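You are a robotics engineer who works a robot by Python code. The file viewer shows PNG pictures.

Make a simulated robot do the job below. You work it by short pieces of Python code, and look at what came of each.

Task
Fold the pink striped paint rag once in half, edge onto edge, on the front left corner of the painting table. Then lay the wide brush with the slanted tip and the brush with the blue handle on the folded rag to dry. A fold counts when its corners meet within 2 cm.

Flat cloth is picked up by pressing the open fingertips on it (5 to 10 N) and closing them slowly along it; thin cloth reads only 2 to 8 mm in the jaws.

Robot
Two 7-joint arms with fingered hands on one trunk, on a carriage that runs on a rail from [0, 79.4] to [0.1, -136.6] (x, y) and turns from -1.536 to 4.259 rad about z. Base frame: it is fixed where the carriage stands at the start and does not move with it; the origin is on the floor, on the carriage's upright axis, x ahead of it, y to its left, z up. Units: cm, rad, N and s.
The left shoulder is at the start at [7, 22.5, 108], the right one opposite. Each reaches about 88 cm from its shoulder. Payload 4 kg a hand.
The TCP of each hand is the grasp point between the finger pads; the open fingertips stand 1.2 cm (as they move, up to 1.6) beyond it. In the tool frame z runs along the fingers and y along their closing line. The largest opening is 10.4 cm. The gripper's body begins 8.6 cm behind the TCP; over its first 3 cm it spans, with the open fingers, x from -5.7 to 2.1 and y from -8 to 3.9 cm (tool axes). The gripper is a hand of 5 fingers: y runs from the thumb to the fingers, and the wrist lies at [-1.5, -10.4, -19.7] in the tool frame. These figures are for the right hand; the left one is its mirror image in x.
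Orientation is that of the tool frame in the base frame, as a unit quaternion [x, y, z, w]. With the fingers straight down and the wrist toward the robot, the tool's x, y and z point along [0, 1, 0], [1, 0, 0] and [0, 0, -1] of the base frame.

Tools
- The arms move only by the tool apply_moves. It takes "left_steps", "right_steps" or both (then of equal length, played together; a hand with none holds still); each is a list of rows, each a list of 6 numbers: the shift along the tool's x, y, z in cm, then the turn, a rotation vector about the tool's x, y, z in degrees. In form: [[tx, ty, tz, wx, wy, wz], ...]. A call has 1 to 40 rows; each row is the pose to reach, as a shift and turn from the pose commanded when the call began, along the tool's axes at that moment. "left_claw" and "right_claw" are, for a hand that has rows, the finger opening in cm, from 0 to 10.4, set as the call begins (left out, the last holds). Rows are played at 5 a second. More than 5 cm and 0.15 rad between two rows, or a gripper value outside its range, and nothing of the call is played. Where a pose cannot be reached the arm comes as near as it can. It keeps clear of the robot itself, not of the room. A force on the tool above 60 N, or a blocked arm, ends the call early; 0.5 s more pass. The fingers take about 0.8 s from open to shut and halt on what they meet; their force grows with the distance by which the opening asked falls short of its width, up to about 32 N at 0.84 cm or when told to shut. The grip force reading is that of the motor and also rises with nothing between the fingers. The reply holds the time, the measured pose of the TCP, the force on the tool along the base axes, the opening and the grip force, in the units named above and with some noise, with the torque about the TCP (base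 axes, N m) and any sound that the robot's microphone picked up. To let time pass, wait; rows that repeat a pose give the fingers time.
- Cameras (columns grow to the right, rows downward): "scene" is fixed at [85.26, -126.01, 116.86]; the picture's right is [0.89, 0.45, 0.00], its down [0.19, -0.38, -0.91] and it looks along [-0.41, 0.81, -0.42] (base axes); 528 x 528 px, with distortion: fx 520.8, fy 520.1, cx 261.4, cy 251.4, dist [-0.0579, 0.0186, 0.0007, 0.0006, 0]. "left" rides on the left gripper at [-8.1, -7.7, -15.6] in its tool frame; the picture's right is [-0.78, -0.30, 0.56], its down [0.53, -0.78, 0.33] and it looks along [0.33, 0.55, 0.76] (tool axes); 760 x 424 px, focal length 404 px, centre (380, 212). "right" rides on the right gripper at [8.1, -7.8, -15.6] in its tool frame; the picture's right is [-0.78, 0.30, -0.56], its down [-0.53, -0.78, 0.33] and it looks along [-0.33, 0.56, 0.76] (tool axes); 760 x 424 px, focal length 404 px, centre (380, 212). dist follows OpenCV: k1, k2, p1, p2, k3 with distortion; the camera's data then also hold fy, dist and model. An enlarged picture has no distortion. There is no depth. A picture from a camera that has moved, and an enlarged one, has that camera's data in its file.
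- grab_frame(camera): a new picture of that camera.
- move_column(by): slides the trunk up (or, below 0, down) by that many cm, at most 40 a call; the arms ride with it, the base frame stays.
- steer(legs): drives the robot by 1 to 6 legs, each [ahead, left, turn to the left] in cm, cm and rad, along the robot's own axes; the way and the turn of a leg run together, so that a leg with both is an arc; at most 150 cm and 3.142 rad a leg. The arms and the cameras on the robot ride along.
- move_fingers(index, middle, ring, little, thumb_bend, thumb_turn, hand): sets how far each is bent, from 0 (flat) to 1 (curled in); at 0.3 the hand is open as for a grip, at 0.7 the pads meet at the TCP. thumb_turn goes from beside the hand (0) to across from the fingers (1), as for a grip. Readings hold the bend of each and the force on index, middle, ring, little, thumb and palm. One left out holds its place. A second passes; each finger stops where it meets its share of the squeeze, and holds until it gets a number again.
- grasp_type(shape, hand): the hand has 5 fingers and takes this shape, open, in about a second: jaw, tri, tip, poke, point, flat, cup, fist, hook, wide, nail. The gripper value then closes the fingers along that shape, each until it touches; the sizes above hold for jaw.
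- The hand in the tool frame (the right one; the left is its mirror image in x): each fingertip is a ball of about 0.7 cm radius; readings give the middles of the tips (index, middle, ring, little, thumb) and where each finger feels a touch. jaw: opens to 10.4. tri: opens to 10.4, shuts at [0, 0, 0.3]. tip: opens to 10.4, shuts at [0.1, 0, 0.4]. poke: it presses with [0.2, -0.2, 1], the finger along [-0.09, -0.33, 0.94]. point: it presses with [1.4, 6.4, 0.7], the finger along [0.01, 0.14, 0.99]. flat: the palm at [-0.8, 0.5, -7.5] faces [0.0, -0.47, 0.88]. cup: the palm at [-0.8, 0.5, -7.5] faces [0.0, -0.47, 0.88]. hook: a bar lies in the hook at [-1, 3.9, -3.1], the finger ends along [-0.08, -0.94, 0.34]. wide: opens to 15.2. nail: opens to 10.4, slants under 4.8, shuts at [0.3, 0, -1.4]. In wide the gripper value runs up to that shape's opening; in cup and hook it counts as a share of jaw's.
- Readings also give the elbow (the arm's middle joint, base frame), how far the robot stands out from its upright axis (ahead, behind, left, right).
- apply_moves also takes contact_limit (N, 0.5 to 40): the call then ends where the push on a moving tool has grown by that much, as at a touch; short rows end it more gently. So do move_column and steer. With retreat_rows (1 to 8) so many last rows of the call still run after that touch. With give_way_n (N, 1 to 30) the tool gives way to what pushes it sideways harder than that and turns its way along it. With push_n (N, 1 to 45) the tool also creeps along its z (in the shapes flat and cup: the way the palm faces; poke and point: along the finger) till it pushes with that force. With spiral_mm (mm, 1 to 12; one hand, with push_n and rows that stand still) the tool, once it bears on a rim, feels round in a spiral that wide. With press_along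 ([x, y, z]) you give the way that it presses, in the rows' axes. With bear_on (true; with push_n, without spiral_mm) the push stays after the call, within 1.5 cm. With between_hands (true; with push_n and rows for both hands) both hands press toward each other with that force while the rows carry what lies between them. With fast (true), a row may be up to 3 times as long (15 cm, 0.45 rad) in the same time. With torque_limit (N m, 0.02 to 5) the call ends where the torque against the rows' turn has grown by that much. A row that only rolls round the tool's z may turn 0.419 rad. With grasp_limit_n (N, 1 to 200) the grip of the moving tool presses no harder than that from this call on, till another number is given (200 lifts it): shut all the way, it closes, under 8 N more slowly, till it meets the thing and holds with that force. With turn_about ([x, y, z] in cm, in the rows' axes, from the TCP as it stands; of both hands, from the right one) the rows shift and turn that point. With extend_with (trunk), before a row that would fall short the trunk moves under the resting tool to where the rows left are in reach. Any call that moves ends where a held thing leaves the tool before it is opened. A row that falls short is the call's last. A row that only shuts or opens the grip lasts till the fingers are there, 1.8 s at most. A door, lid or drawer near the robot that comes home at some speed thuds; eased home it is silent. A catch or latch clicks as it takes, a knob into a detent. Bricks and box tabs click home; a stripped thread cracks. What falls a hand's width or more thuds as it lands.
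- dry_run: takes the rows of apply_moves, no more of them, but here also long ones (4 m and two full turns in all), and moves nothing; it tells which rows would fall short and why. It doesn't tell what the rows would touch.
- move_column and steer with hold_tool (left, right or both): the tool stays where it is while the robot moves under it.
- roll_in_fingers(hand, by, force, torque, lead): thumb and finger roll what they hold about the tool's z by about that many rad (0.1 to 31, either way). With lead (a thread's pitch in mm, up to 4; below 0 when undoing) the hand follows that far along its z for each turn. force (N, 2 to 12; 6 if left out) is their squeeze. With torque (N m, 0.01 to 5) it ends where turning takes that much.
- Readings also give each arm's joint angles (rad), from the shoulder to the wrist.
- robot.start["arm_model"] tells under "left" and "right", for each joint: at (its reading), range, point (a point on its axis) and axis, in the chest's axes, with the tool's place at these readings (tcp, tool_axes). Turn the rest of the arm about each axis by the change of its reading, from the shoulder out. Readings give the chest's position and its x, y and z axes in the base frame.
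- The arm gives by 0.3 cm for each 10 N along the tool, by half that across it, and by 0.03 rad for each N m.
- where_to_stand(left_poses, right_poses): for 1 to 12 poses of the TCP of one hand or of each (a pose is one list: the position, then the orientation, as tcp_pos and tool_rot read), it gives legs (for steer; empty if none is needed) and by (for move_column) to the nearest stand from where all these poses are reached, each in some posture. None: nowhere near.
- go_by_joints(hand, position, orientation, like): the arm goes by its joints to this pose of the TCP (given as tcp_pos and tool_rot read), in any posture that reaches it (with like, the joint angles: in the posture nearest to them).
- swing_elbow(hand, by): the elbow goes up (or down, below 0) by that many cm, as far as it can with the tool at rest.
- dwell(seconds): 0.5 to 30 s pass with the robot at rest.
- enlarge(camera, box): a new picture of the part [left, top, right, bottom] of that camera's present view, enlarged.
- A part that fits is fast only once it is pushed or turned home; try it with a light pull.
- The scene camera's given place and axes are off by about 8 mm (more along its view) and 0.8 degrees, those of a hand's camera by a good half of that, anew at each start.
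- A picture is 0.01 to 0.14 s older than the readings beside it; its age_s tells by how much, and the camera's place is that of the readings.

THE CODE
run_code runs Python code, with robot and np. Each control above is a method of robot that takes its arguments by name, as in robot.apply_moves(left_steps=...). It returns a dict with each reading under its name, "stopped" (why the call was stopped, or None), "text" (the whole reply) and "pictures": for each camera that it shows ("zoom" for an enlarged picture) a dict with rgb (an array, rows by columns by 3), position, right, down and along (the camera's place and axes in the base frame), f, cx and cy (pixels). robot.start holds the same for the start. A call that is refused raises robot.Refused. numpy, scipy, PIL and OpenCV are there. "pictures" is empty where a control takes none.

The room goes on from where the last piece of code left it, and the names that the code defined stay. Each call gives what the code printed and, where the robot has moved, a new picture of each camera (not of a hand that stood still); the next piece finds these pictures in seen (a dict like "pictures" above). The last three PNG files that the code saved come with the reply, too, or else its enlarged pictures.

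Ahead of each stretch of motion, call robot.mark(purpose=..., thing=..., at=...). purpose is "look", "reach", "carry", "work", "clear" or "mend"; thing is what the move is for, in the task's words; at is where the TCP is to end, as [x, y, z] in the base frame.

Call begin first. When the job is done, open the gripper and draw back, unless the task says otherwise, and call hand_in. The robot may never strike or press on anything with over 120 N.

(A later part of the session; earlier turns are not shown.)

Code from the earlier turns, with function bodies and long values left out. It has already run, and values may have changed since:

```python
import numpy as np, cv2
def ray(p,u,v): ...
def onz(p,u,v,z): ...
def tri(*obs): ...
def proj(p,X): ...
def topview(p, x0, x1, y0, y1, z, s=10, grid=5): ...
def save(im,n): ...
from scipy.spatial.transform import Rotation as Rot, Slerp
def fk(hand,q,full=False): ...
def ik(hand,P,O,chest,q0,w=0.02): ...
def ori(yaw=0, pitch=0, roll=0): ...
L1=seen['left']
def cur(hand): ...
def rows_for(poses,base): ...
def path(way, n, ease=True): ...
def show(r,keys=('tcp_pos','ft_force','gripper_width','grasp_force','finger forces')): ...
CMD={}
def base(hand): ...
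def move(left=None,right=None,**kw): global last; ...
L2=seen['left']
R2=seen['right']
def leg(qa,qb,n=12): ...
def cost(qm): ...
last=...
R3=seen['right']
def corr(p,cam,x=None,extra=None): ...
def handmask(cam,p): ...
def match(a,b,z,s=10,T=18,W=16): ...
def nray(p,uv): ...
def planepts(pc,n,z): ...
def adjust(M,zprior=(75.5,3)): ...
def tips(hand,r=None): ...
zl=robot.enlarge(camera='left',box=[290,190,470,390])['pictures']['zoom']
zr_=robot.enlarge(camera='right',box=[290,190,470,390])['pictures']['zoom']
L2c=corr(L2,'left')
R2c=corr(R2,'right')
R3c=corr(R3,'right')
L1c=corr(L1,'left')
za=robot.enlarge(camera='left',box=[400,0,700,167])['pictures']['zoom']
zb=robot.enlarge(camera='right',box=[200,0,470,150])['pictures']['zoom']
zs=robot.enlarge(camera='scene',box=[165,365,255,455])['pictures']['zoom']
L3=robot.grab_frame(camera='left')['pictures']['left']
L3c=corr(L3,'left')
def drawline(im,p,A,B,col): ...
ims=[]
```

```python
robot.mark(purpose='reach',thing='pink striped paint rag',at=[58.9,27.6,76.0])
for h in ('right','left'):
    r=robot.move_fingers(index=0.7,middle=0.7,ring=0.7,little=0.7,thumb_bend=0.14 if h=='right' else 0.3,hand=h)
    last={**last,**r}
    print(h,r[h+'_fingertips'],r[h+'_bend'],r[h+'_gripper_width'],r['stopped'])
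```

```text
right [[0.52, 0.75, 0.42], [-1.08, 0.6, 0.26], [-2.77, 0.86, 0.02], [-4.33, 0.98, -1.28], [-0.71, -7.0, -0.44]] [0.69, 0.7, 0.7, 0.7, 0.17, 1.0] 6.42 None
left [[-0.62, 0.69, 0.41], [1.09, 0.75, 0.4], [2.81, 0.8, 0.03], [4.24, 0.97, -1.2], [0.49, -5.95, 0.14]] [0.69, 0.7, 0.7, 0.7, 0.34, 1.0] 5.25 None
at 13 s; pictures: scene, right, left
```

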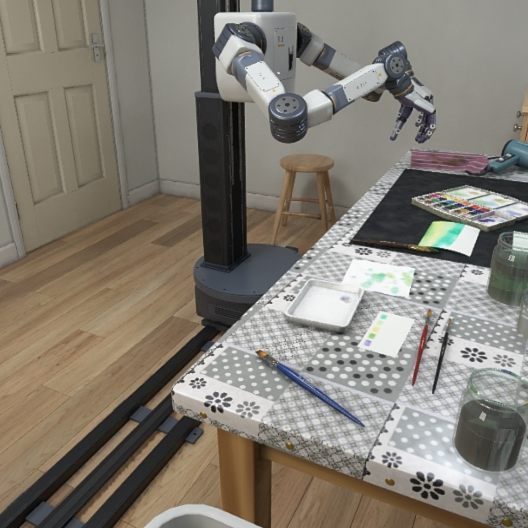

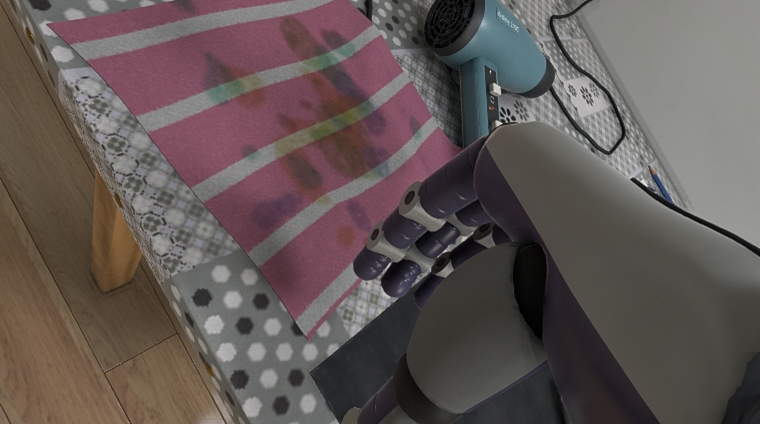

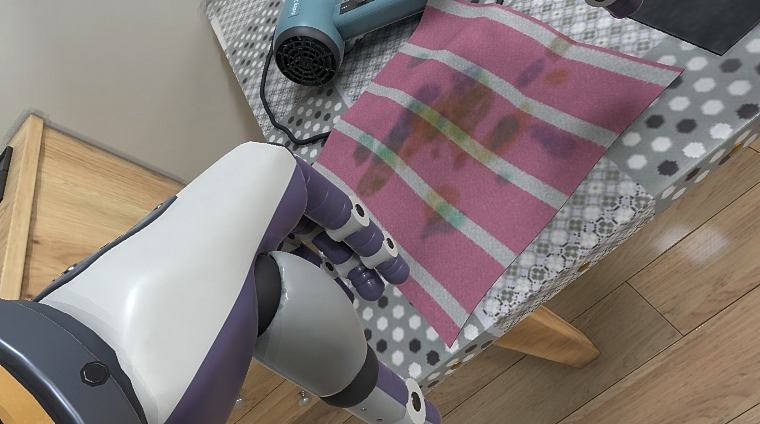

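```python
FM={h:np.mean(np.array(last[h+'_fingertips'])[:2],0) for h in ('left','right')}
def pose_at(h,C,O,F=None):
    F=FM[h] if F is None else F
    return (np.array(C,float)-O.apply(F),O)
CR=np.array([60.05,27.85,75.85]);CL=np.array([56.15,45.9,75.85])
OR0=ori(11+14,3);OL0=ori(11-14,35)
up=np.array([0,0,0.8])
wr=path([base('right'),pose_at('right',CR+up,OR0)],9)
wl=path([base('left'),pose_at('left',CL+up,OL0)],9)
d=robot.dry_run(left_steps=rows_for(wl,base('left')),right_steps=rows_for(wr,base('right')));print(d['text'])
# slide preview
def slide(n,zl,zr):
    L=[];Rr=[]
    for i in range(1,n+1):
        t=i/n
        phi=11*(1-t)
        cl=CL+(np.array([53.15,46.7,0])-CL)*t;cl[2]=zl
        cr=CR+(np.array([53.15,28.3,0])-CR)*t;cr[2]=zr
        pr=3+52*np.clip((t-0.2)/0.8,0,1);pl=35+20*t
        L.append(pose_at('left',cl,ori(phi-14+t,pl)));Rr.append(pose_at('right',cr,ori(phi+14-t,pr)))
    return L,Rr
a,b=slide(15,75.8,75.8)
print(robot.dry_run(left_steps=rows_for(wl+a,base('left')),right_steps=rows_for(wr+b,base('right')))['text'])
for (P,O) in b[::2]: print(P+O.apply(last['right_fingertips'][4]))
for (P,O) in a[::4]: print(P+O.apply(last['left_fingertips'][4]))
```

```text
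every row is in reach
left fingertips at the last pose, as now bent (base frame): [[56.2, 45.1, 76.6], [56.3, 46.8, 76.6], [56.2, 48.6, 77.0], [55.8, 50.1, 78.1], [50.7, 46.5, 73.1]]
right fingertips at the last pose, as now bent (base frame): [[59.7, 28.7, 76.6], [60.4, 27.1, 76.6], [61.2, 25.6, 77.0], [62.0, 24.3, 78.3], [53.2, 24.2, 77.0]]
every row is in reach
left fingertips at the last pose, as now bent (base frame): [[53.1, 46.0, 75.7], [53.4, 47.6, 75.7], [53.6, 49.3, 76.0], [53.0, 51.0, 76.9], [49.4, 47.9, 70.5]]
right fingertips at the last pose, as now bent (base frame): [[53.0, 29.2, 75.8], [53.4, 27.5, 75.8], [53.5, 25.8, 76.1], [52.9, 24.1, 77.0], [48.3, 26.7, 69.9]]
[52.67 24.22 76.17]
[51.65 24.48 76.17]
[50.66 24.74 74.99]
[49.86 25.07 73.83]
[49.22 25.45 72.71]
[48.75 25.85 71.66]
[48.45 26.26 70.71]
[48.29 26.66 69.87]
[50.45 46.56 72.06]
[50.05 46.99 71.56]
[49.71 47.37 71.1 ]
[49.4  47.71 70.68]
at 13 s; pictures: scene
```

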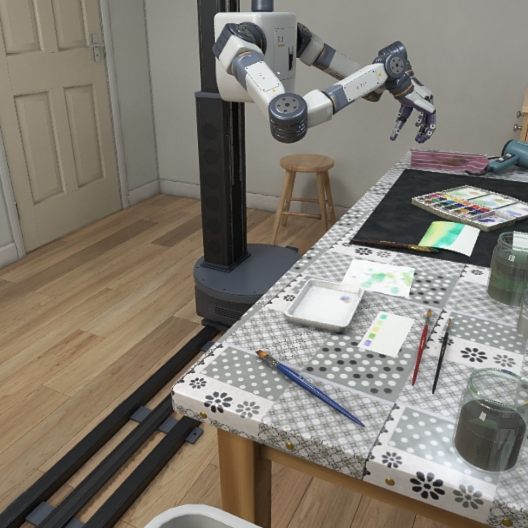

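```python
robot.mark(purpose='reach',thing='pink striped paint rag',at=list(map(float,wr[-1][0])))
r=move(wl,wr);show(r)
print(tips('left'));print(tips('right'));print(r['left_joint angles'],r['right_joint angles'])
```

```text
t 15.5 stopped None
left {'tcp_pos': [55.78, 45.81, 76.47], 'ft_force': [-0.7, -0.4, -0.1], 'gripper_width': 5.23, 'grasp_force': 0.1, 'finger forces': [0.0, 0.1, 0.0, 0.0, 0.0, 0.1]}
right {'tcp_pos': [59.37, 27.76, 76.91], 'ft_force': [-1.7, -0.2, 0.4], 'gripper_width': 6.45, 'grasp_force': 0.0, 'finger forces': [0.1, 0.0, 0.0, 0.0, 0.1, 0.0]}
[[56.55 45.15 76.53]
 [56.68 46.86 76.57]
 [56.59 48.59 76.9 ]
 [56.09 50.04 78.  ]
 [51.01 46.52 72.95]]
[[59.85 28.56 76.53]
 [60.38 27.04 76.68]
 [61.32 25.61 76.93]
 [62.02 24.22 78.23]
 [53.24 24.05 76.99]]
[0.539, 0.63, -1.108, 2.063, -0.41, -1.197, 1.295] [0.815, 0.536, -0.913, 1.77, 0.641, -1.237, 0.503]
at 16 s; pictures: scene, right, left
```

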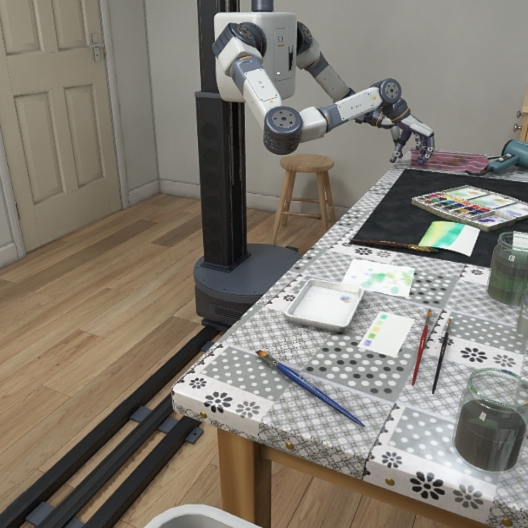

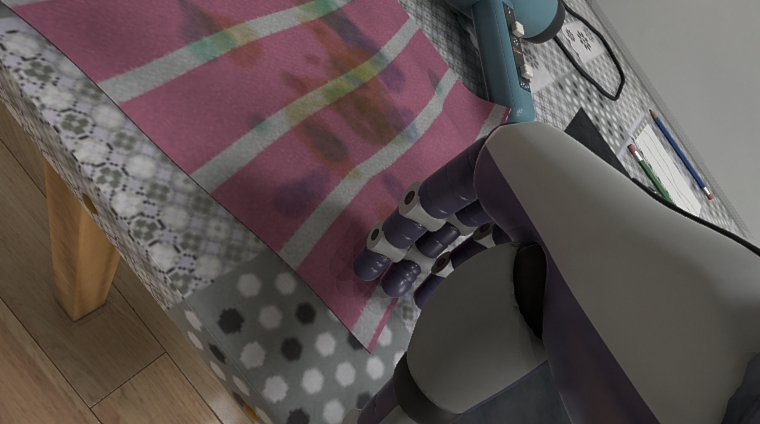

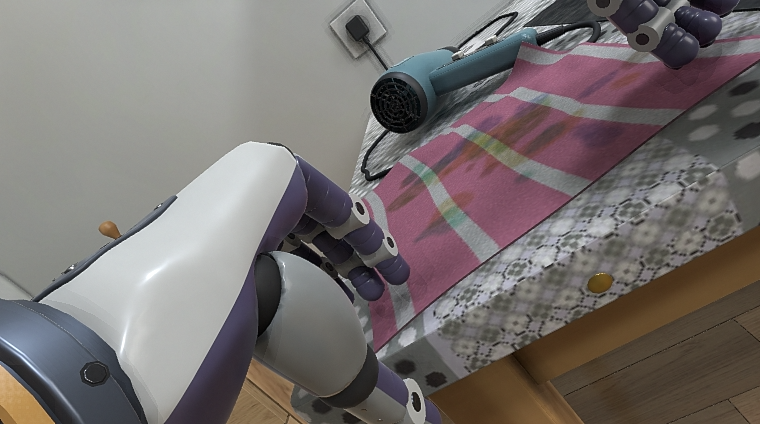

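```python
L4=seen['left'];R4=seen['right'];L4c=corr(L4,'left');R4c=corr(R4,'right')
for nm,pp in (('R',R4),('Rc',R4c)):
    print(nm,[onz(pp,u,v,75.1) for u,v in ((371,354),(296,272),(210,195),(120,108))])
for nm,pp in (('L',L4),('Lc',L4c)):
    print(nm,[onz(pp,u,v,75.1) for u,v in ((377,352),(415,318),(502,250),(590,185),(680,115))])
    print('tack',tri((pp,599,283),(L3c,(558+900)/2.5-.3,668/2.5-.3)))
for h in ('left','right'):
    print(h,cur(h)[0]-CMD[h][0],np.degrees((cur(h)[1]*CMD[h][1].inv()).as_rotvec()))
zl=robot.enlarge(camera='left',box=[310,230,490,400])['pictures']['zoom']
zr_=robot.enlarge(camera='right',box=[280,220,460,390])['pictures']['zoom']
```

```text
R [array([58.08, 25.25, 75.1 ]), array([57.52, 30.6 , 75.1 ]), array([56.43, 35.64, 75.1 ]), array([55.57, 40.64, 75.1 ])]
Rc [array([58.06, 25.03, 75.1 ]), array([57.5 , 30.26, 75.1 ]), array([56.42, 35.17, 75.1 ]), array([55.58, 40.03, 75.1 ])]
L [array([53.36, 47.06, 75.1 ]), array([54.09, 44.97, 75.1 ]), array([55.13, 40.33, 75.1 ]), array([55.87, 35.96, 75.1 ]), array([56.82, 31.64, 75.1 ])]
tack (array([53.06, 37.83, 72.99]), [0.11, 0.11])
Lc [array([53.43, 47.26, 75.1 ]), array([54.21, 45.06, 75.1 ]), array([55.33, 40.15, 75.1 ]), array([56.14, 35.51, 75.1 ]), array([57.17, 30.91, 75.1 ])]
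tack (array([53.09, 37.67, 72.91]), [0.05, 0.05])
left [ 0.46  0.1  -0.1 ] [-0.15  0.08  0.23]
right [ 0.07 -0.05 -0.04] [ 0.06  0.11 -0.09]
at 16 s; pictures: 046_zoom.png, 047_zoom.png
```

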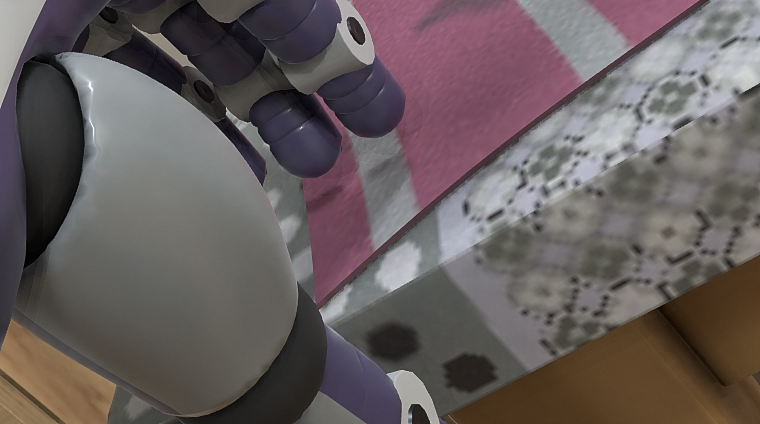

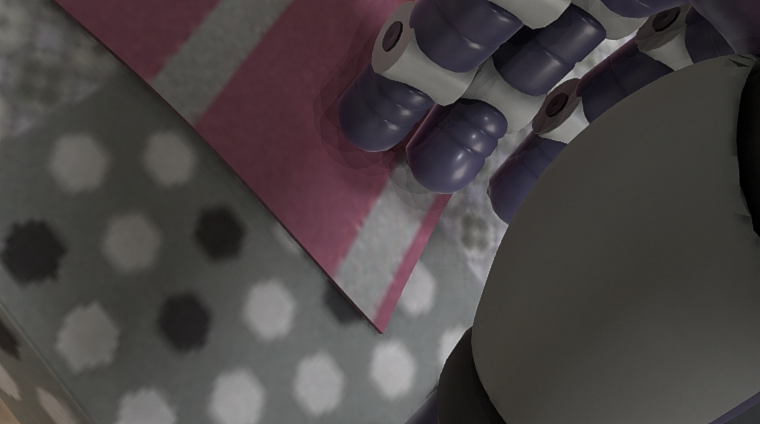

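```python
CMD['left']=(cur('left')[0],CMD['left'][1])
zs_=[76.3,76.0,75.85,75.7,75.6]
wl=[pose_at('left',[56.15,45.9,z],OL0) for z in zs_];wr=[pose_at('right',[60.1,27.85,z],OR0) for z in zs_]
robot.mark(purpose='reach',thing='pink striped paint rag',at=list(map(float,wr[-1][0])))
r=move(wl,wr,contact_limit=4);show(r)
print(tips('left'));print(tips('right'))
```

```text
t 17.3 stopped stopped in row 5 (right hand): the force on the tool changed by as much as was asked; the commanded pose now lies on the row's line, as far along as the tool got
left {'tcp_pos': [55.01, 45.62, 75.85], 'ft_force': [0.7, 0.9, 1.4], 'gripper_width': 5.23, 'grasp_force': 0.0, 'finger forces': [0.0, 0.1, 0.0, 0.0, 0.1, 0.1]}
right {'tcp_pos': [59.41, 27.94, 76.12], 'ft_force': [0.0, -0.3, 0.5], 'gripper_width': 6.45, 'grasp_force': 0.1, 'finger forces': [0.1, 0.0, 0.1, 0.0, 0.0, 0.0]}
[[55.78 44.96 75.91]
 [55.91 46.67 75.95]
 [55.82 48.4  76.28]
 [55.32 49.85 77.38]
 [50.24 46.33 72.33]]
[[59.89 28.74 75.74]
 [60.42 27.22 75.89]
 [61.36 25.79 76.14]
 [62.07 24.4  77.45]
 [53.28 24.22 76.18]]
at 17 s; pictures: scene, right, left
```

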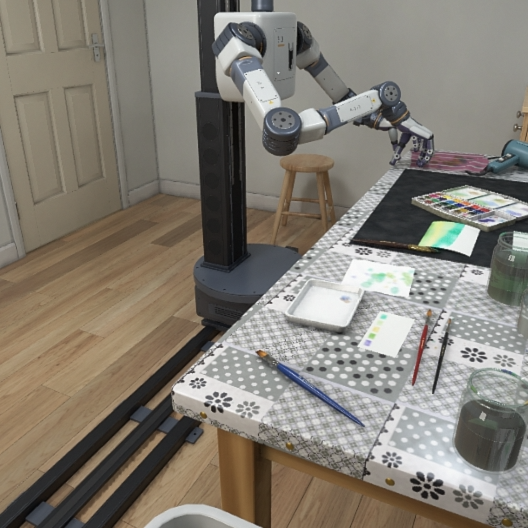

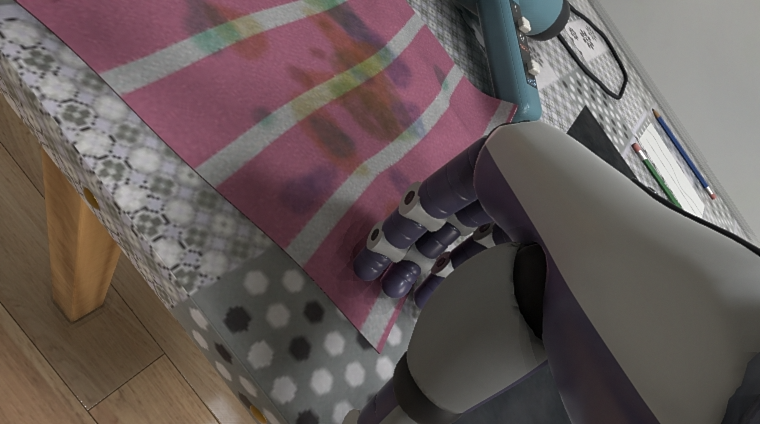

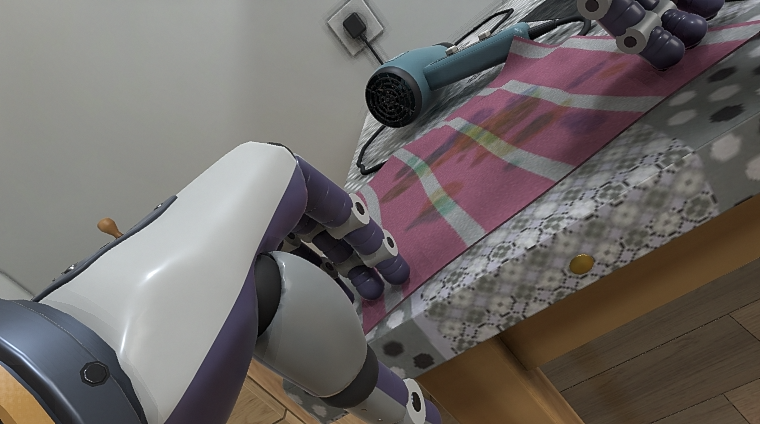

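```python
def shifted(h,d):
    P,O=base(h);return (P+np.array(d,float),O)
CMD['left']=(cur('left')[0],OL0);CMD['right']=(cur('right')[0],OR0)
robot.mark(purpose='work',thing='pink striped paint rag',at=list(map(float,shifted('right',[0,0,-.22])[0])))
r=move([shifted('left',[0.2,0.1,-.32])],[shifted('right',[0,0,-.22])]);show(r)
print(tips('left'));print(tips('right'));print(r['text'][-900:])
```

```text
t 17.9 stopped None
left {'tcp_pos': [55.02, 45.68, 75.78], 'ft_force': [-1.6, 0.3, 4.7], 'gripper_width': 5.23, 'grasp_force': 0.0, 'finger forces': [0.0, 0.1, 0.0, 0.0, 0.0, 0.0]}
right {'tcp_pos': [59.4, 27.85, 76.32], 'ft_force': [0.5, 0.6, 3.1], 'gripper_width': 6.45, 'grasp_force': 0.0, 'finger forces': [0.0, 0.0, 0.0, 0.1, 0.0, 0.0]}
[[55.79 45.02 75.84]
 [55.92 46.73 75.88]
 [55.83 48.45 76.21]
 [55.34 49.91 77.31]
 [50.27 46.4  72.24]]
[[59.88 28.65 75.94]
 [60.41 27.13 76.09]
 [61.35 25.7  76.35]
 [62.05 24.31 77.65]
 [53.27 24.13 76.36]]
59.4, 27.85, 76.32]
right_tool_rot: [0.537, 0.843, 0.024, 0.015]
right_ft_force: [0.5, 0.6, 3.1]
right_moment: [-0.02, -0.05, -0.02]
right_gripper_width: 6.45
right_grasp_force: 0.0
right_shape: fingers
right_bend: [0.7, 0.7, 0.7, 0.7, 0.13, 1.0]
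right_finger forces: [0.0, 0.0, 0.0, 0.1, 0.0, 0.0]
right_fingertips: [[0.52, 0.75, 0.42], [-1.08, 0.6, 0.26], [-2.77, 0.86, 0.02], [-4.33, 0.98, -1.28], [-0.78, -7.11, -0.44]]
right_joint angles: [0.799, 0.534, -0.918, 1.761, 0.623, -1.213, 0.499]
right_elbow: [29.11, -2.38, 87.96]
left joints allow a turn about the tool's z of: [1.745, -1.745]
right joints allow a turn about the tool's z of: [1.571, -3.142]
trunk travel left (down, up): [-57.5, 36.5]
robot x, y, heading: [-0.1, 35.86, 0.001]
stands out: [64.7, 22.8, 65.3, 194.7]
chest position: [-0.24, 36.23, 107.86]
chest axes: [[1.0, 0.0015, 0.0009], [-0.0015, 1.0, 0.0], [-0.0009, 0.0, 1.0]]
at 18 s; pictures: scene
```

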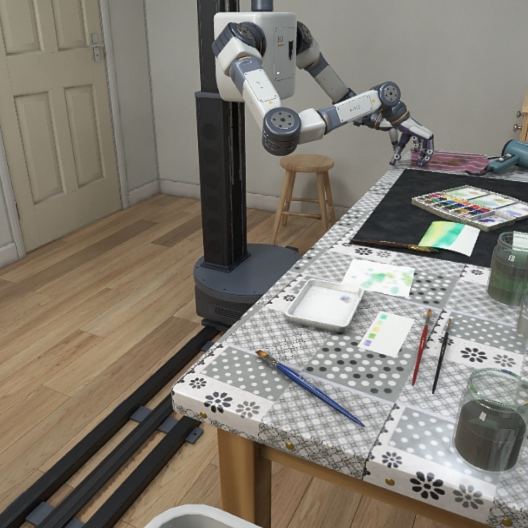

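```python
def Cc(h):
    P,O=base(h);return P+O.apply(FM[h])
cl0,cr0=Cc('left'),Cc('right');print(cl0,cr0)
cl0m=tips('left')[:2].mean(0);cr0m=tips('right')[:2].mean(0);print(cl0m,cr0m)
dl=np.array([53.45,46.7,0])-cl0m;dr=np.array([53.45,28.3,0])-cr0m;dl[2]=dr[2]=0
n=16;wl=[];wr=[]
for i in range(1,n+1):
    t=i/n;phi=11*(1-t)
    pr=3+52*np.clip((t-0.22)/0.78,0,1);pl=35+20*t
    wl.append(pose_at('left',cl0+dl*t,ori(phi-14+t,pl)));wr.append(pose_at('right',cr0+dr*t,ori(phi+14-t,pr)))
robot.mark(purpose='work',thing='pink striped paint rag',at=list(map(float,wr[-1][0])))
try:
    r=move(wl,wr,push_n=5,press_along=[0,-0.32,0.95])
    show(r);print(tips('left'));print(tips('right'));print(r['text'][:300])
except robot.Refused as e: print('refused',e)
```

```text
[56.04 45.91 75.61] [60.16 27.98 75.6 ]
[55.85 45.87 75.86] [60.15 27.89 76.02]
t 21.6 stopped None
left {'tcp_pos': [53.08, 46.61, 75.07], 'ft_force': [1.9, -1.0, 8.4], 'gripper_width': 5.73, 'grasp_force': 0.0, 'finger forces': [0.1, 0.1, 0.0, 0.0, 0.0, 0.0]}
right {'tcp_pos': [52.9, 28.37, 75.28], 'ft_force': [1.9, -0.1, 5.3], 'gripper_width': 6.79, 'grasp_force': 0.0, 'finger forces': [0.1, 0.0, 0.1, 0.1, 0.0, 0.1]}
[[54.05 45.76 75.79]
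 [54.29 47.42 75.77]
 [54.18 49.24 75.71]
 [53.6  50.84 76.54]
 [50.02 47.81 70.08]]
[[53.72 29.26 75.83]
 [54.25 27.58 75.82]
 [54.   25.78 75.98]
 [53.37 24.04 76.82]
 [48.79 26.63 69.67]]
t: 21.6
left_tcp_pos: [53.08, 46.61, 75.07]
left_tool_rot: [0.692, 0.551, 0.29, 0.365]
left_ft_force: [1.9, -1.0, 8.4]
left_moment: [0.0, -0.08, 0.01]
left_gripper_width: 5.73
left_grasp_force: 0.0
left_shape: fingers
left_bend: [0.65, 0.65, 0.7, 0.7, 0.34, 1.0]
left_finger forces: [0.1, 0.1, 0.0, 0
at 22 s; pictures: scene, right, left
```

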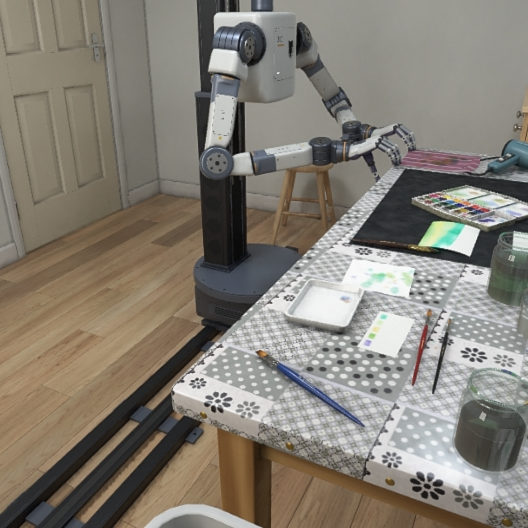

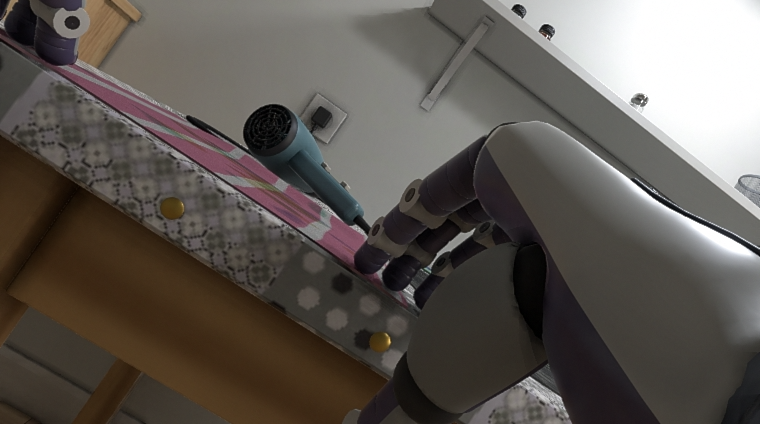

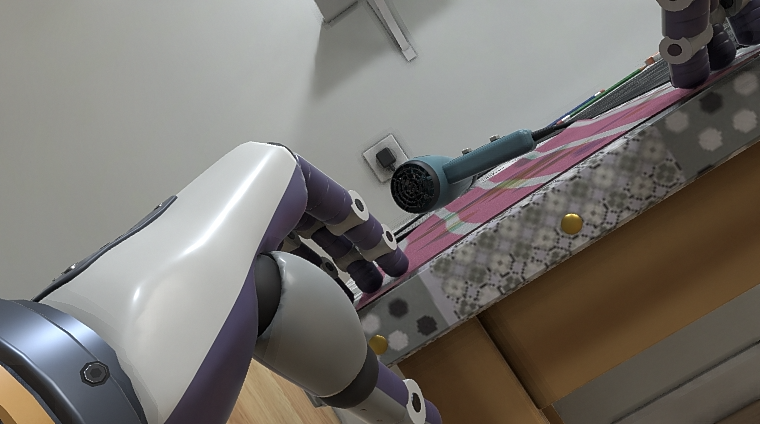

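```python
L5=seen['left'];R5=seen['right']
a=robot.enlarge(camera='left',box=[320,230,460,330])['pictures']['zoom']
b=robot.enlarge(camera='right',box=[310,220,450,320])['pictures']['zoom']
c=robot.enlarge(camera='scene',box=[375,125,495,205])['pictures']['zoom']
a2=robot.enlarge(camera='left',box=[630,20,760,120])['pictures']['zoom']
b2=robot.enlarge(camera='right',box=[0,10,130,110])['pictures']['zoom']
save(np.vstack([np.hstack([a['rgb'],b['rgb']]),np.hstack([b2['rgb'],a2['rgb']])]),'a.png')
save(cv2.resize(c['rgb'],None,fx=2,fy=2,interpolation=cv2.INTER_CUBIC),'b.png')
save(topview(corr(c,'scene'),45,90,15,60,75.15,s=16),'c.png')
print(r['left_fingertips'],r['right_fingertips'])
```

```text
[[-0.61, 1.23, 0.53], [1.06, 1.14, 0.43], [2.81, 0.8, 0.03], [4.24, 0.97, -1.2], [0.49, -5.95, 0.14]] [[0.69, 1.02, 0.51], [-1.07, 1.09, 0.63], [-2.77, 0.86, 0.02], [-4.33, 0.98, -1.28], [-0.78, -7.11, -0.44]]
at 22 s; pictures: a.png, b.png, c.png
```

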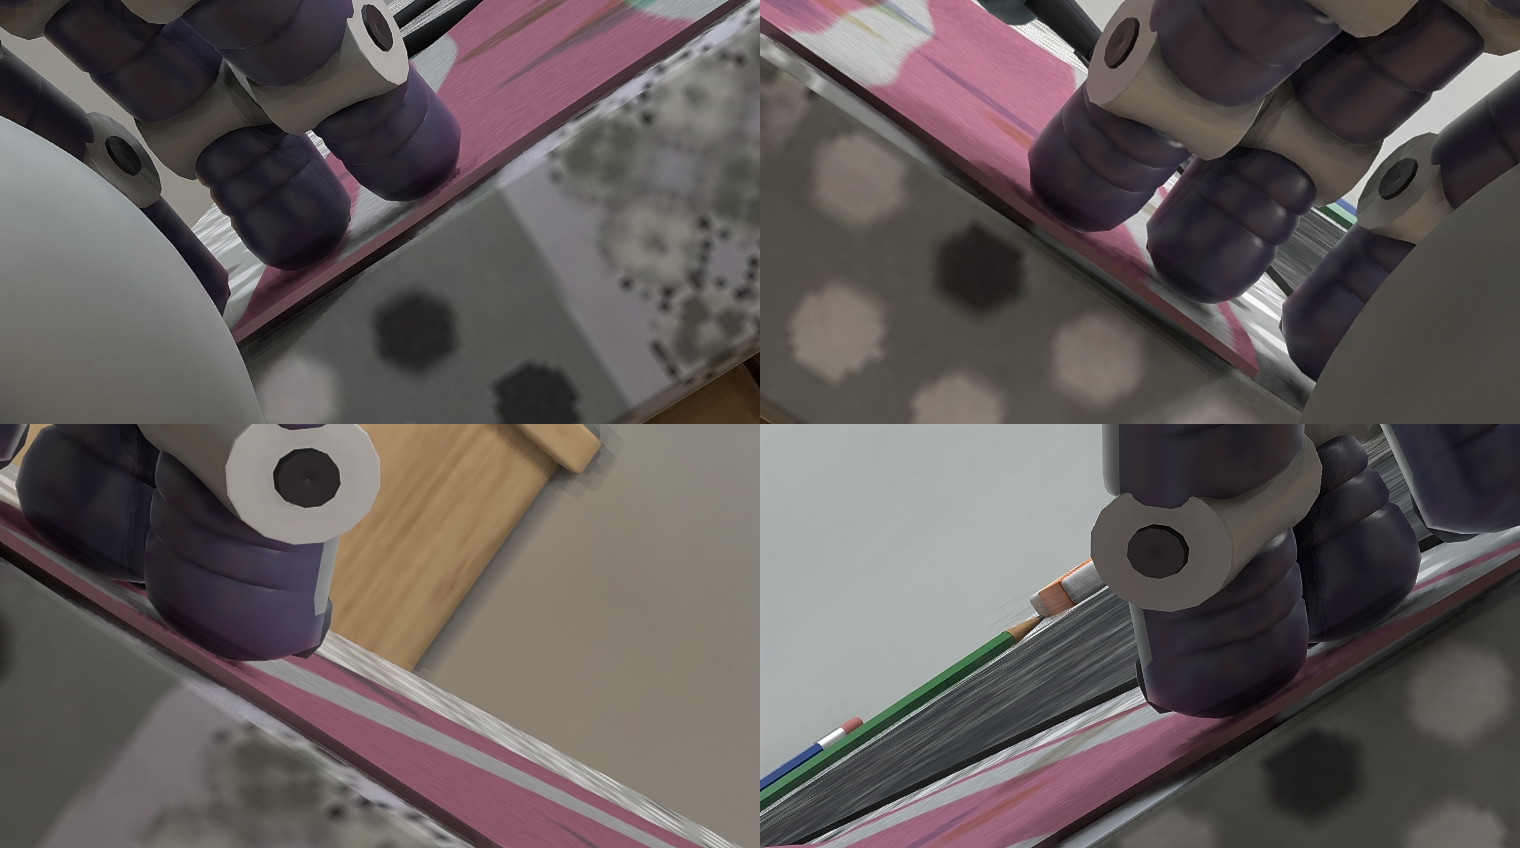

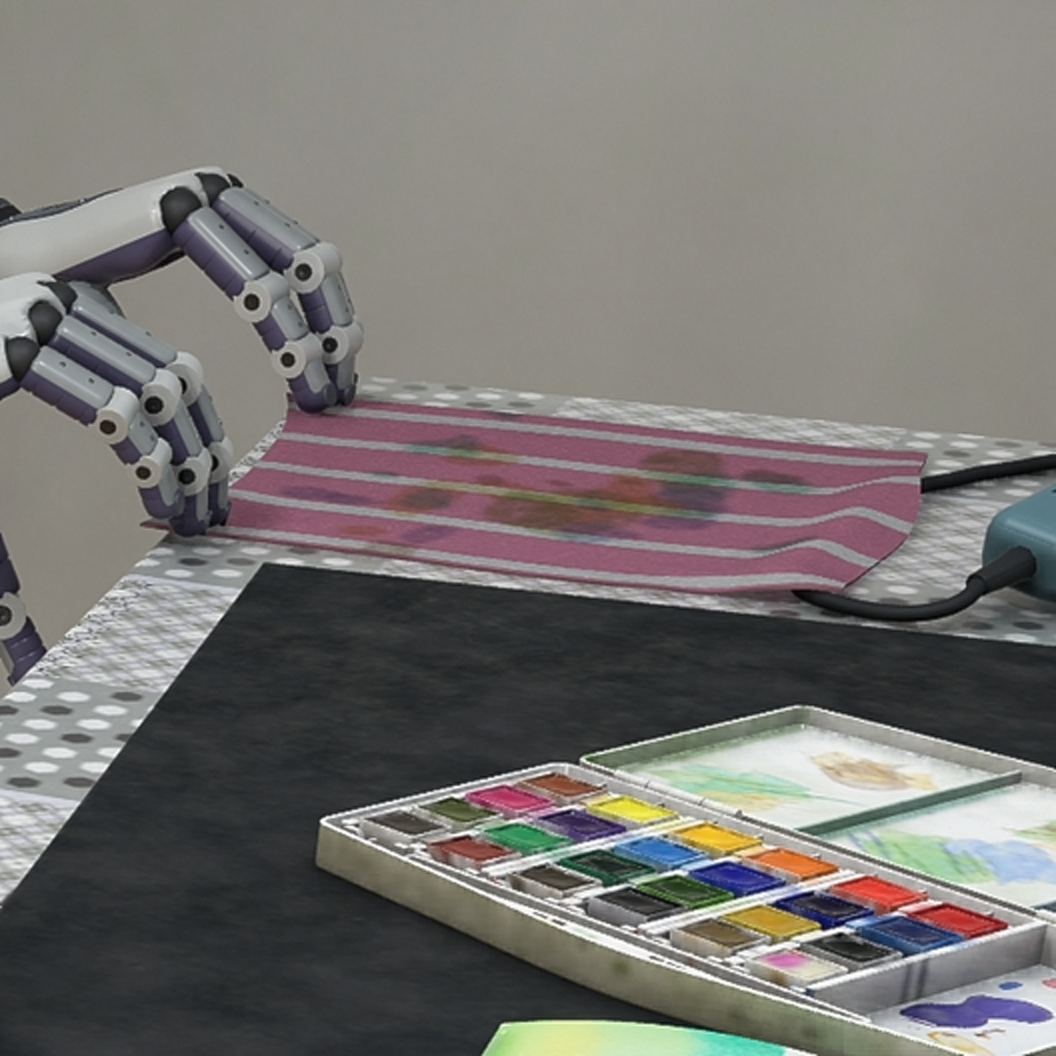

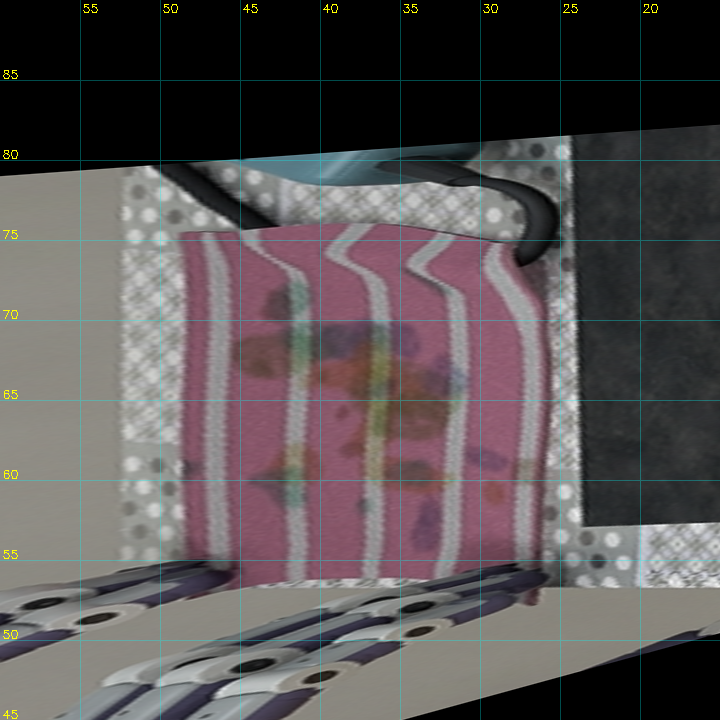

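```python
robot.mark(purpose='work',thing='pink striped paint rag',at=[52.15,28.4,75.35])
r=move([shifted('left',[-0.45,0,0.08]),shifted('left',[-0.9,0,0.18])],[shifted('right',[-0.37,0,0.02]),shifted('right',[-0.75,0,0.05])]);show(r)
print(tips('left'));print(tips('right'))
a=robot.enlarge(camera='left',box=[320,230,460,330])['pictures']['zoom']
b=robot.enlarge(camera='right',box=[310,220,450,320])['pictures']['zoom']
c=robot.enlarge(camera='scene',box=[375,125,445,195])['pictures']['zoom']
save(np.hstack([a['rgb'],b['rgb']]),'a.png');save(c['rgb'],'b.png')
```

```text
t 22.5 stopped None
left {'tcp_pos': [52.27, 46.63, 75.09], 'ft_force': [1.3, -0.1, 5.6], 'gripper_width': 5.65, 'grasp_force': 0.1, 'finger forces': [0.0, 0.1, 0.0, 0.0, 0.0, 0.0]}
right {'tcp_pos': [52.12, 28.4, 75.1], 'ft_force': [1.2, -0.2, 5.9], 'gripper_width': 6.77, 'grasp_force': 0.1, 'finger forces': [0.0, 0.0, 0.0, 0.0, 0.0, 0.1]}
[[53.18 45.9  75.68]
 [53.55 47.42 75.78]
 [53.37 49.26 75.72]
 [52.8  50.86 76.56]
 [49.19 47.83 70.12]]
[[52.94 29.3  75.65]
 [53.47 27.61 75.64]
 [53.23 25.81 75.8 ]
 [52.61 24.07 76.64]
 [48.02 26.65 69.49]]
at 23 s; pictures: scene, right, left, a.png, b.png
```

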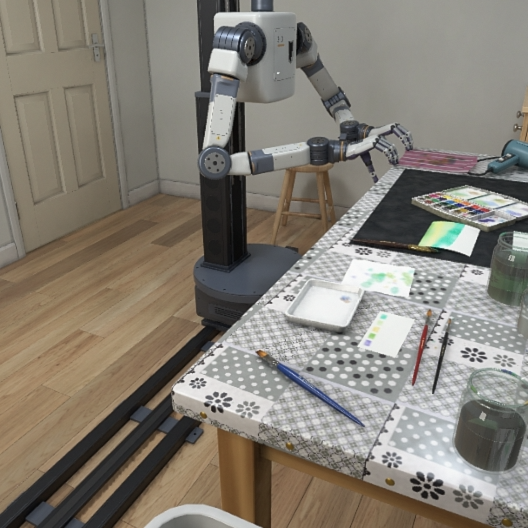

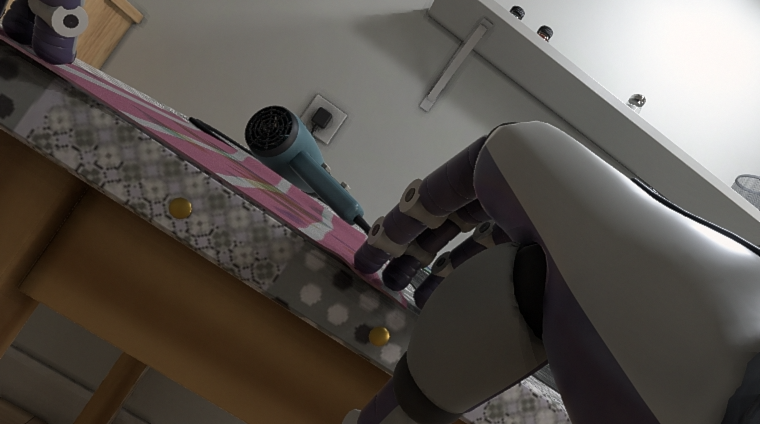

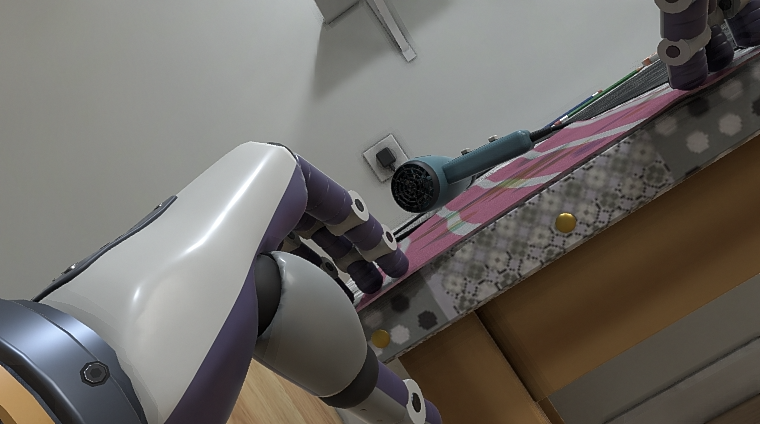

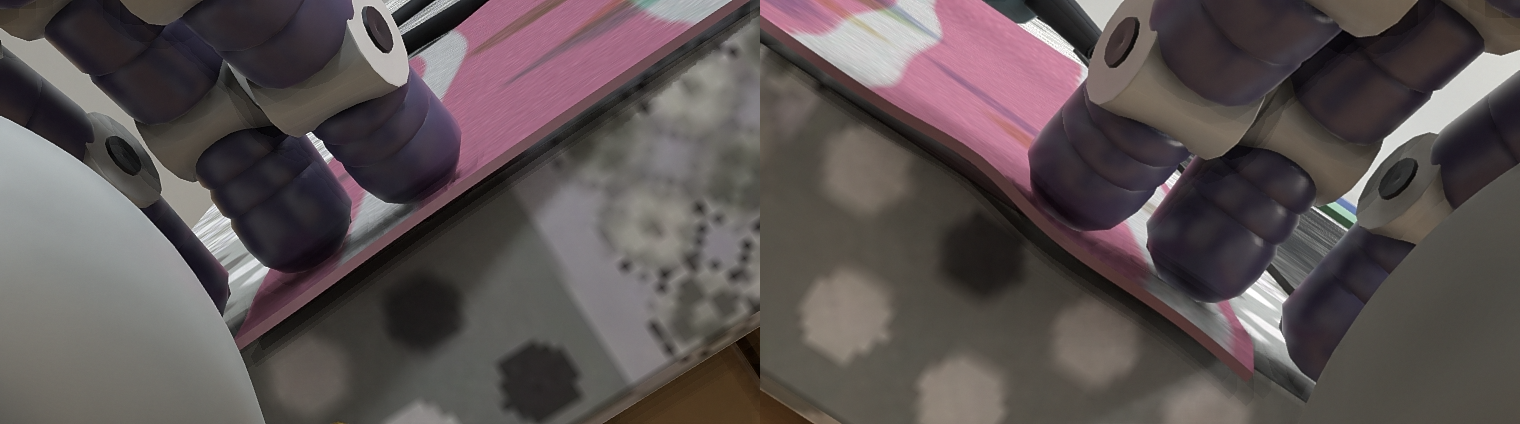

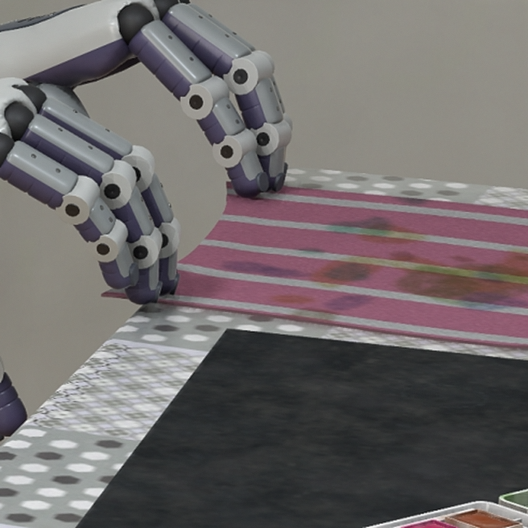

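```python
for h in ('right','left'):
    r=robot.move_fingers(thumb_bend=0.76,hand=h);last={**last,**r};show(r)
    print(r[h+'_fingertips'],r[h+'_bend']);print(tips(h))
def closeups():
    a=robot.enlarge(camera='left',box=[310,230,470,350])['pictures']['zoom']
    b=robot.enlarge(camera='right',box=[290,230,450,350])['pictures']['zoom']
    save(np.hstack([a['rgb'],b['rgb']]),'a.png');return a,b
closeups()
c=robot.enlarge(camera='scene',box=[375,125,445,195])['pictures']['zoom'];save(c['rgb'],'b.png')
```

```text
t 23.7 stopped None
left {'tcp_pos': [52.3, 46.62, 75.11], 'ft_force': [1.6, -0.3, 4.9], 'gripper_width': 5.64, 'grasp_force': 0.0, 'finger forces': [0.1, 0.0, 0.0, 0.0, 0.0, 0.1]}
right {'tcp_pos': [52.09, 28.4, 75.07], 'ft_force': [1.0, 0.3, 4.7], 'gripper_width': 0.01, 'grasp_force': 0.1, 'finger forces': [0.0, 0.0, 0.0, 0.1, 0.0, 0.1]}
[[0.73, 1.09, 0.47], [-1.07, 1.09, 0.63], [-2.77, 0.86, 0.02], [-4.33, 0.98, -1.28], [0.26, -0.24, 0.14]] [0.65, 0.65, 0.7, 0.7, 0.74, 1.0]
[[52.91 29.34 75.7 ]
 [53.44 27.61 75.61]
 [53.2  25.81 75.77]
 [52.58 24.07 76.61]
 [52.01 28.65 74.79]]
t 24.7 stopped None
left {'tcp_pos': [52.29, 46.61, 75.11], 'ft_force': [1.7, 0.0, 5.2], 'gripper_width': 0.0, 'grasp_force': 0.0, 'finger forces': [0.0, 0.0, 0.1, 0.1, 0.1, 0.0]}
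right {'tcp_pos': [52.08, 28.4, 75.06], 'ft_force': [-0.2, -1.1, 4.4], 'gripper_width': 0.01, 'grasp_force': 0.1, 'finger forces': [0.0, 0.1, 0.1, 0.0, 0.0, 0.0]}
[[-0.58, 1.18, 0.47], [1.06, 1.18, 0.48], [2.81, 0.8, 0.03], [4.24, 0.97, -1.2], [-0.45, -0.11, 0.04]] [0.64, 0.66, 0.7, 0.7, 0.74, 1.0]
[[53.19 45.81 75.81]
 [53.57 47.4  75.8 ]
 [53.39 49.24 75.74]
 [52.82 50.84 76.58]
 [52.16 46.18 75.  ]]
at 25 s; pictures: scene, right, left, a.png, b.png
```

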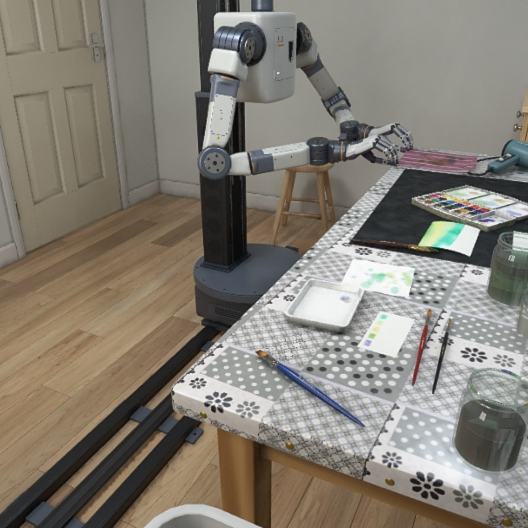

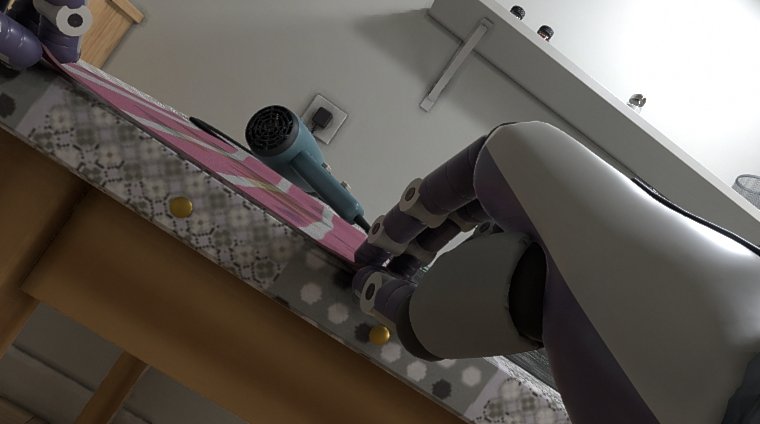

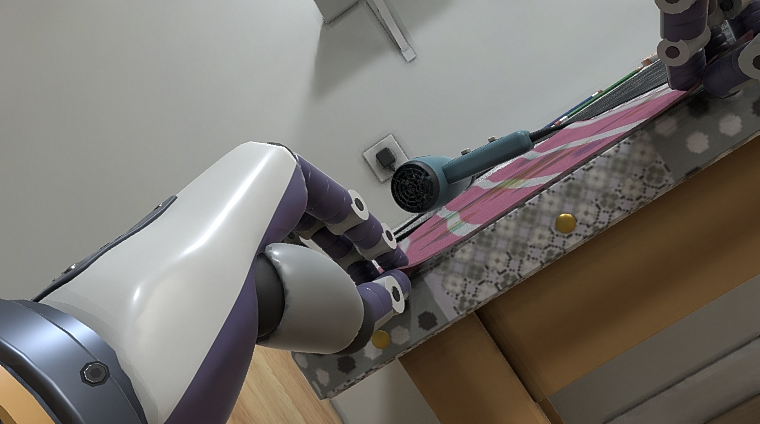

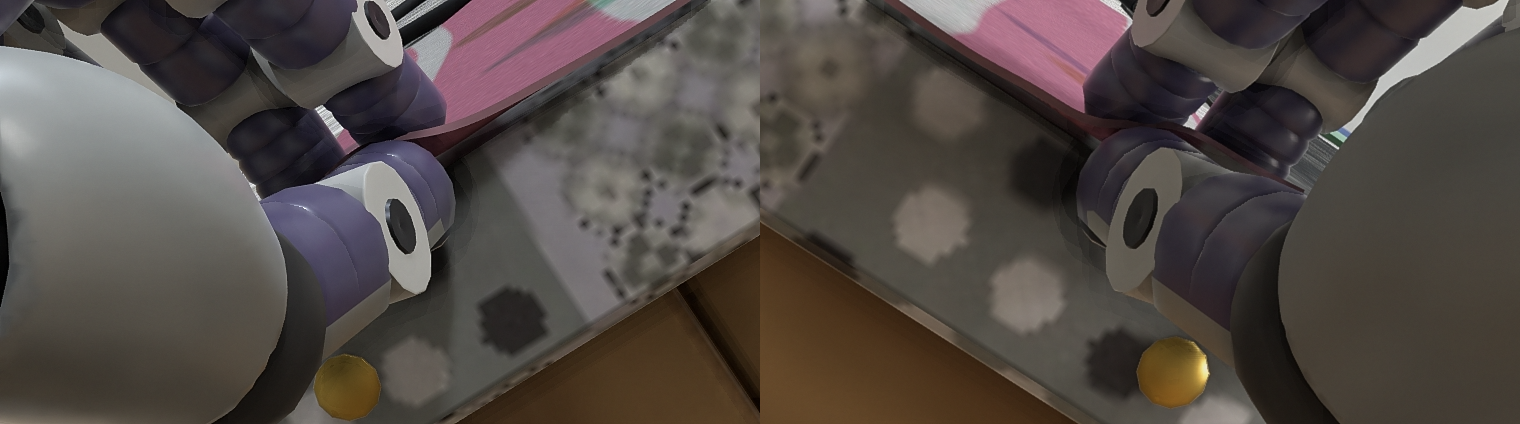

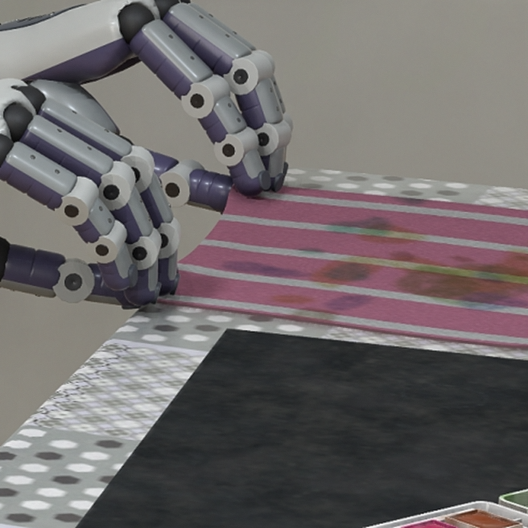

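```python
for h in ('left','right'): CMD[h]=cur(h)
ds=[[0,0,0.5],[-0.3,0,1.1],[-1.2,0,1.6],[-2.4,0,1.9],[-3.6,0,2.0],[-4.6,0,2.1],[-5.2,0,2.2]]
robot.mark(purpose='work',thing='pink striped paint rag',at=list(map(float,shifted('right',ds[-1])[0])))
r=move([shifted('left',d) for d in ds],[shifted('right',d) for d in ds]);show(r)
print(r['left_fingertips'],r['right_fingertips'])
closeups()
c=robot.enlarge(camera='scene',box=[365,115,495,215])['pictures']['zoom']
save(cv2.resize(c['rgb'],None,fx=2,fy=2,interpolation=cv2.INTER_CUBIC),'b.png')
save(topview(corr(c,'scene'),45,90,15,60,75.15,s=16),'c.png')
```

```text
t 27.2 stopped None
left {'tcp_pos': [46.87, 46.83, 77.16], 'ft_force': [0.4, 0.0, 0.5], 'gripper_width': 0.0, 'grasp_force': 0.1, 'finger forces': [0.0, 0.0, 0.0, 0.0, 0.0, 0.0]}
right {'tcp_pos': [47.0, 28.6, 77.02], 'ft_force': [0.3, -0.1, 0.3], 'gripper_width': 0.01, 'grasp_force': 0.1, 'finger forces': [0.0, 0.0, 0.0, 0.1, 0.1, 0.0]}
[[-0.58, 1.18, 0.47], [1.13, 0.7, 0.48], [2.81, 0.8, 0.03], [4.24, 0.97, -1.2], [-0.43, 0.0, 0.12]] [[0.73, 1.09, 0.47], [-1.13, 0.85, 0.48], [-2.77, 0.86, 0.02], [-4.33, 0.98, -1.28], [0.28, -0.09, 0.09]]
at 27 s; pictures: scene, right, left, a.png, b.png, c.png
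```

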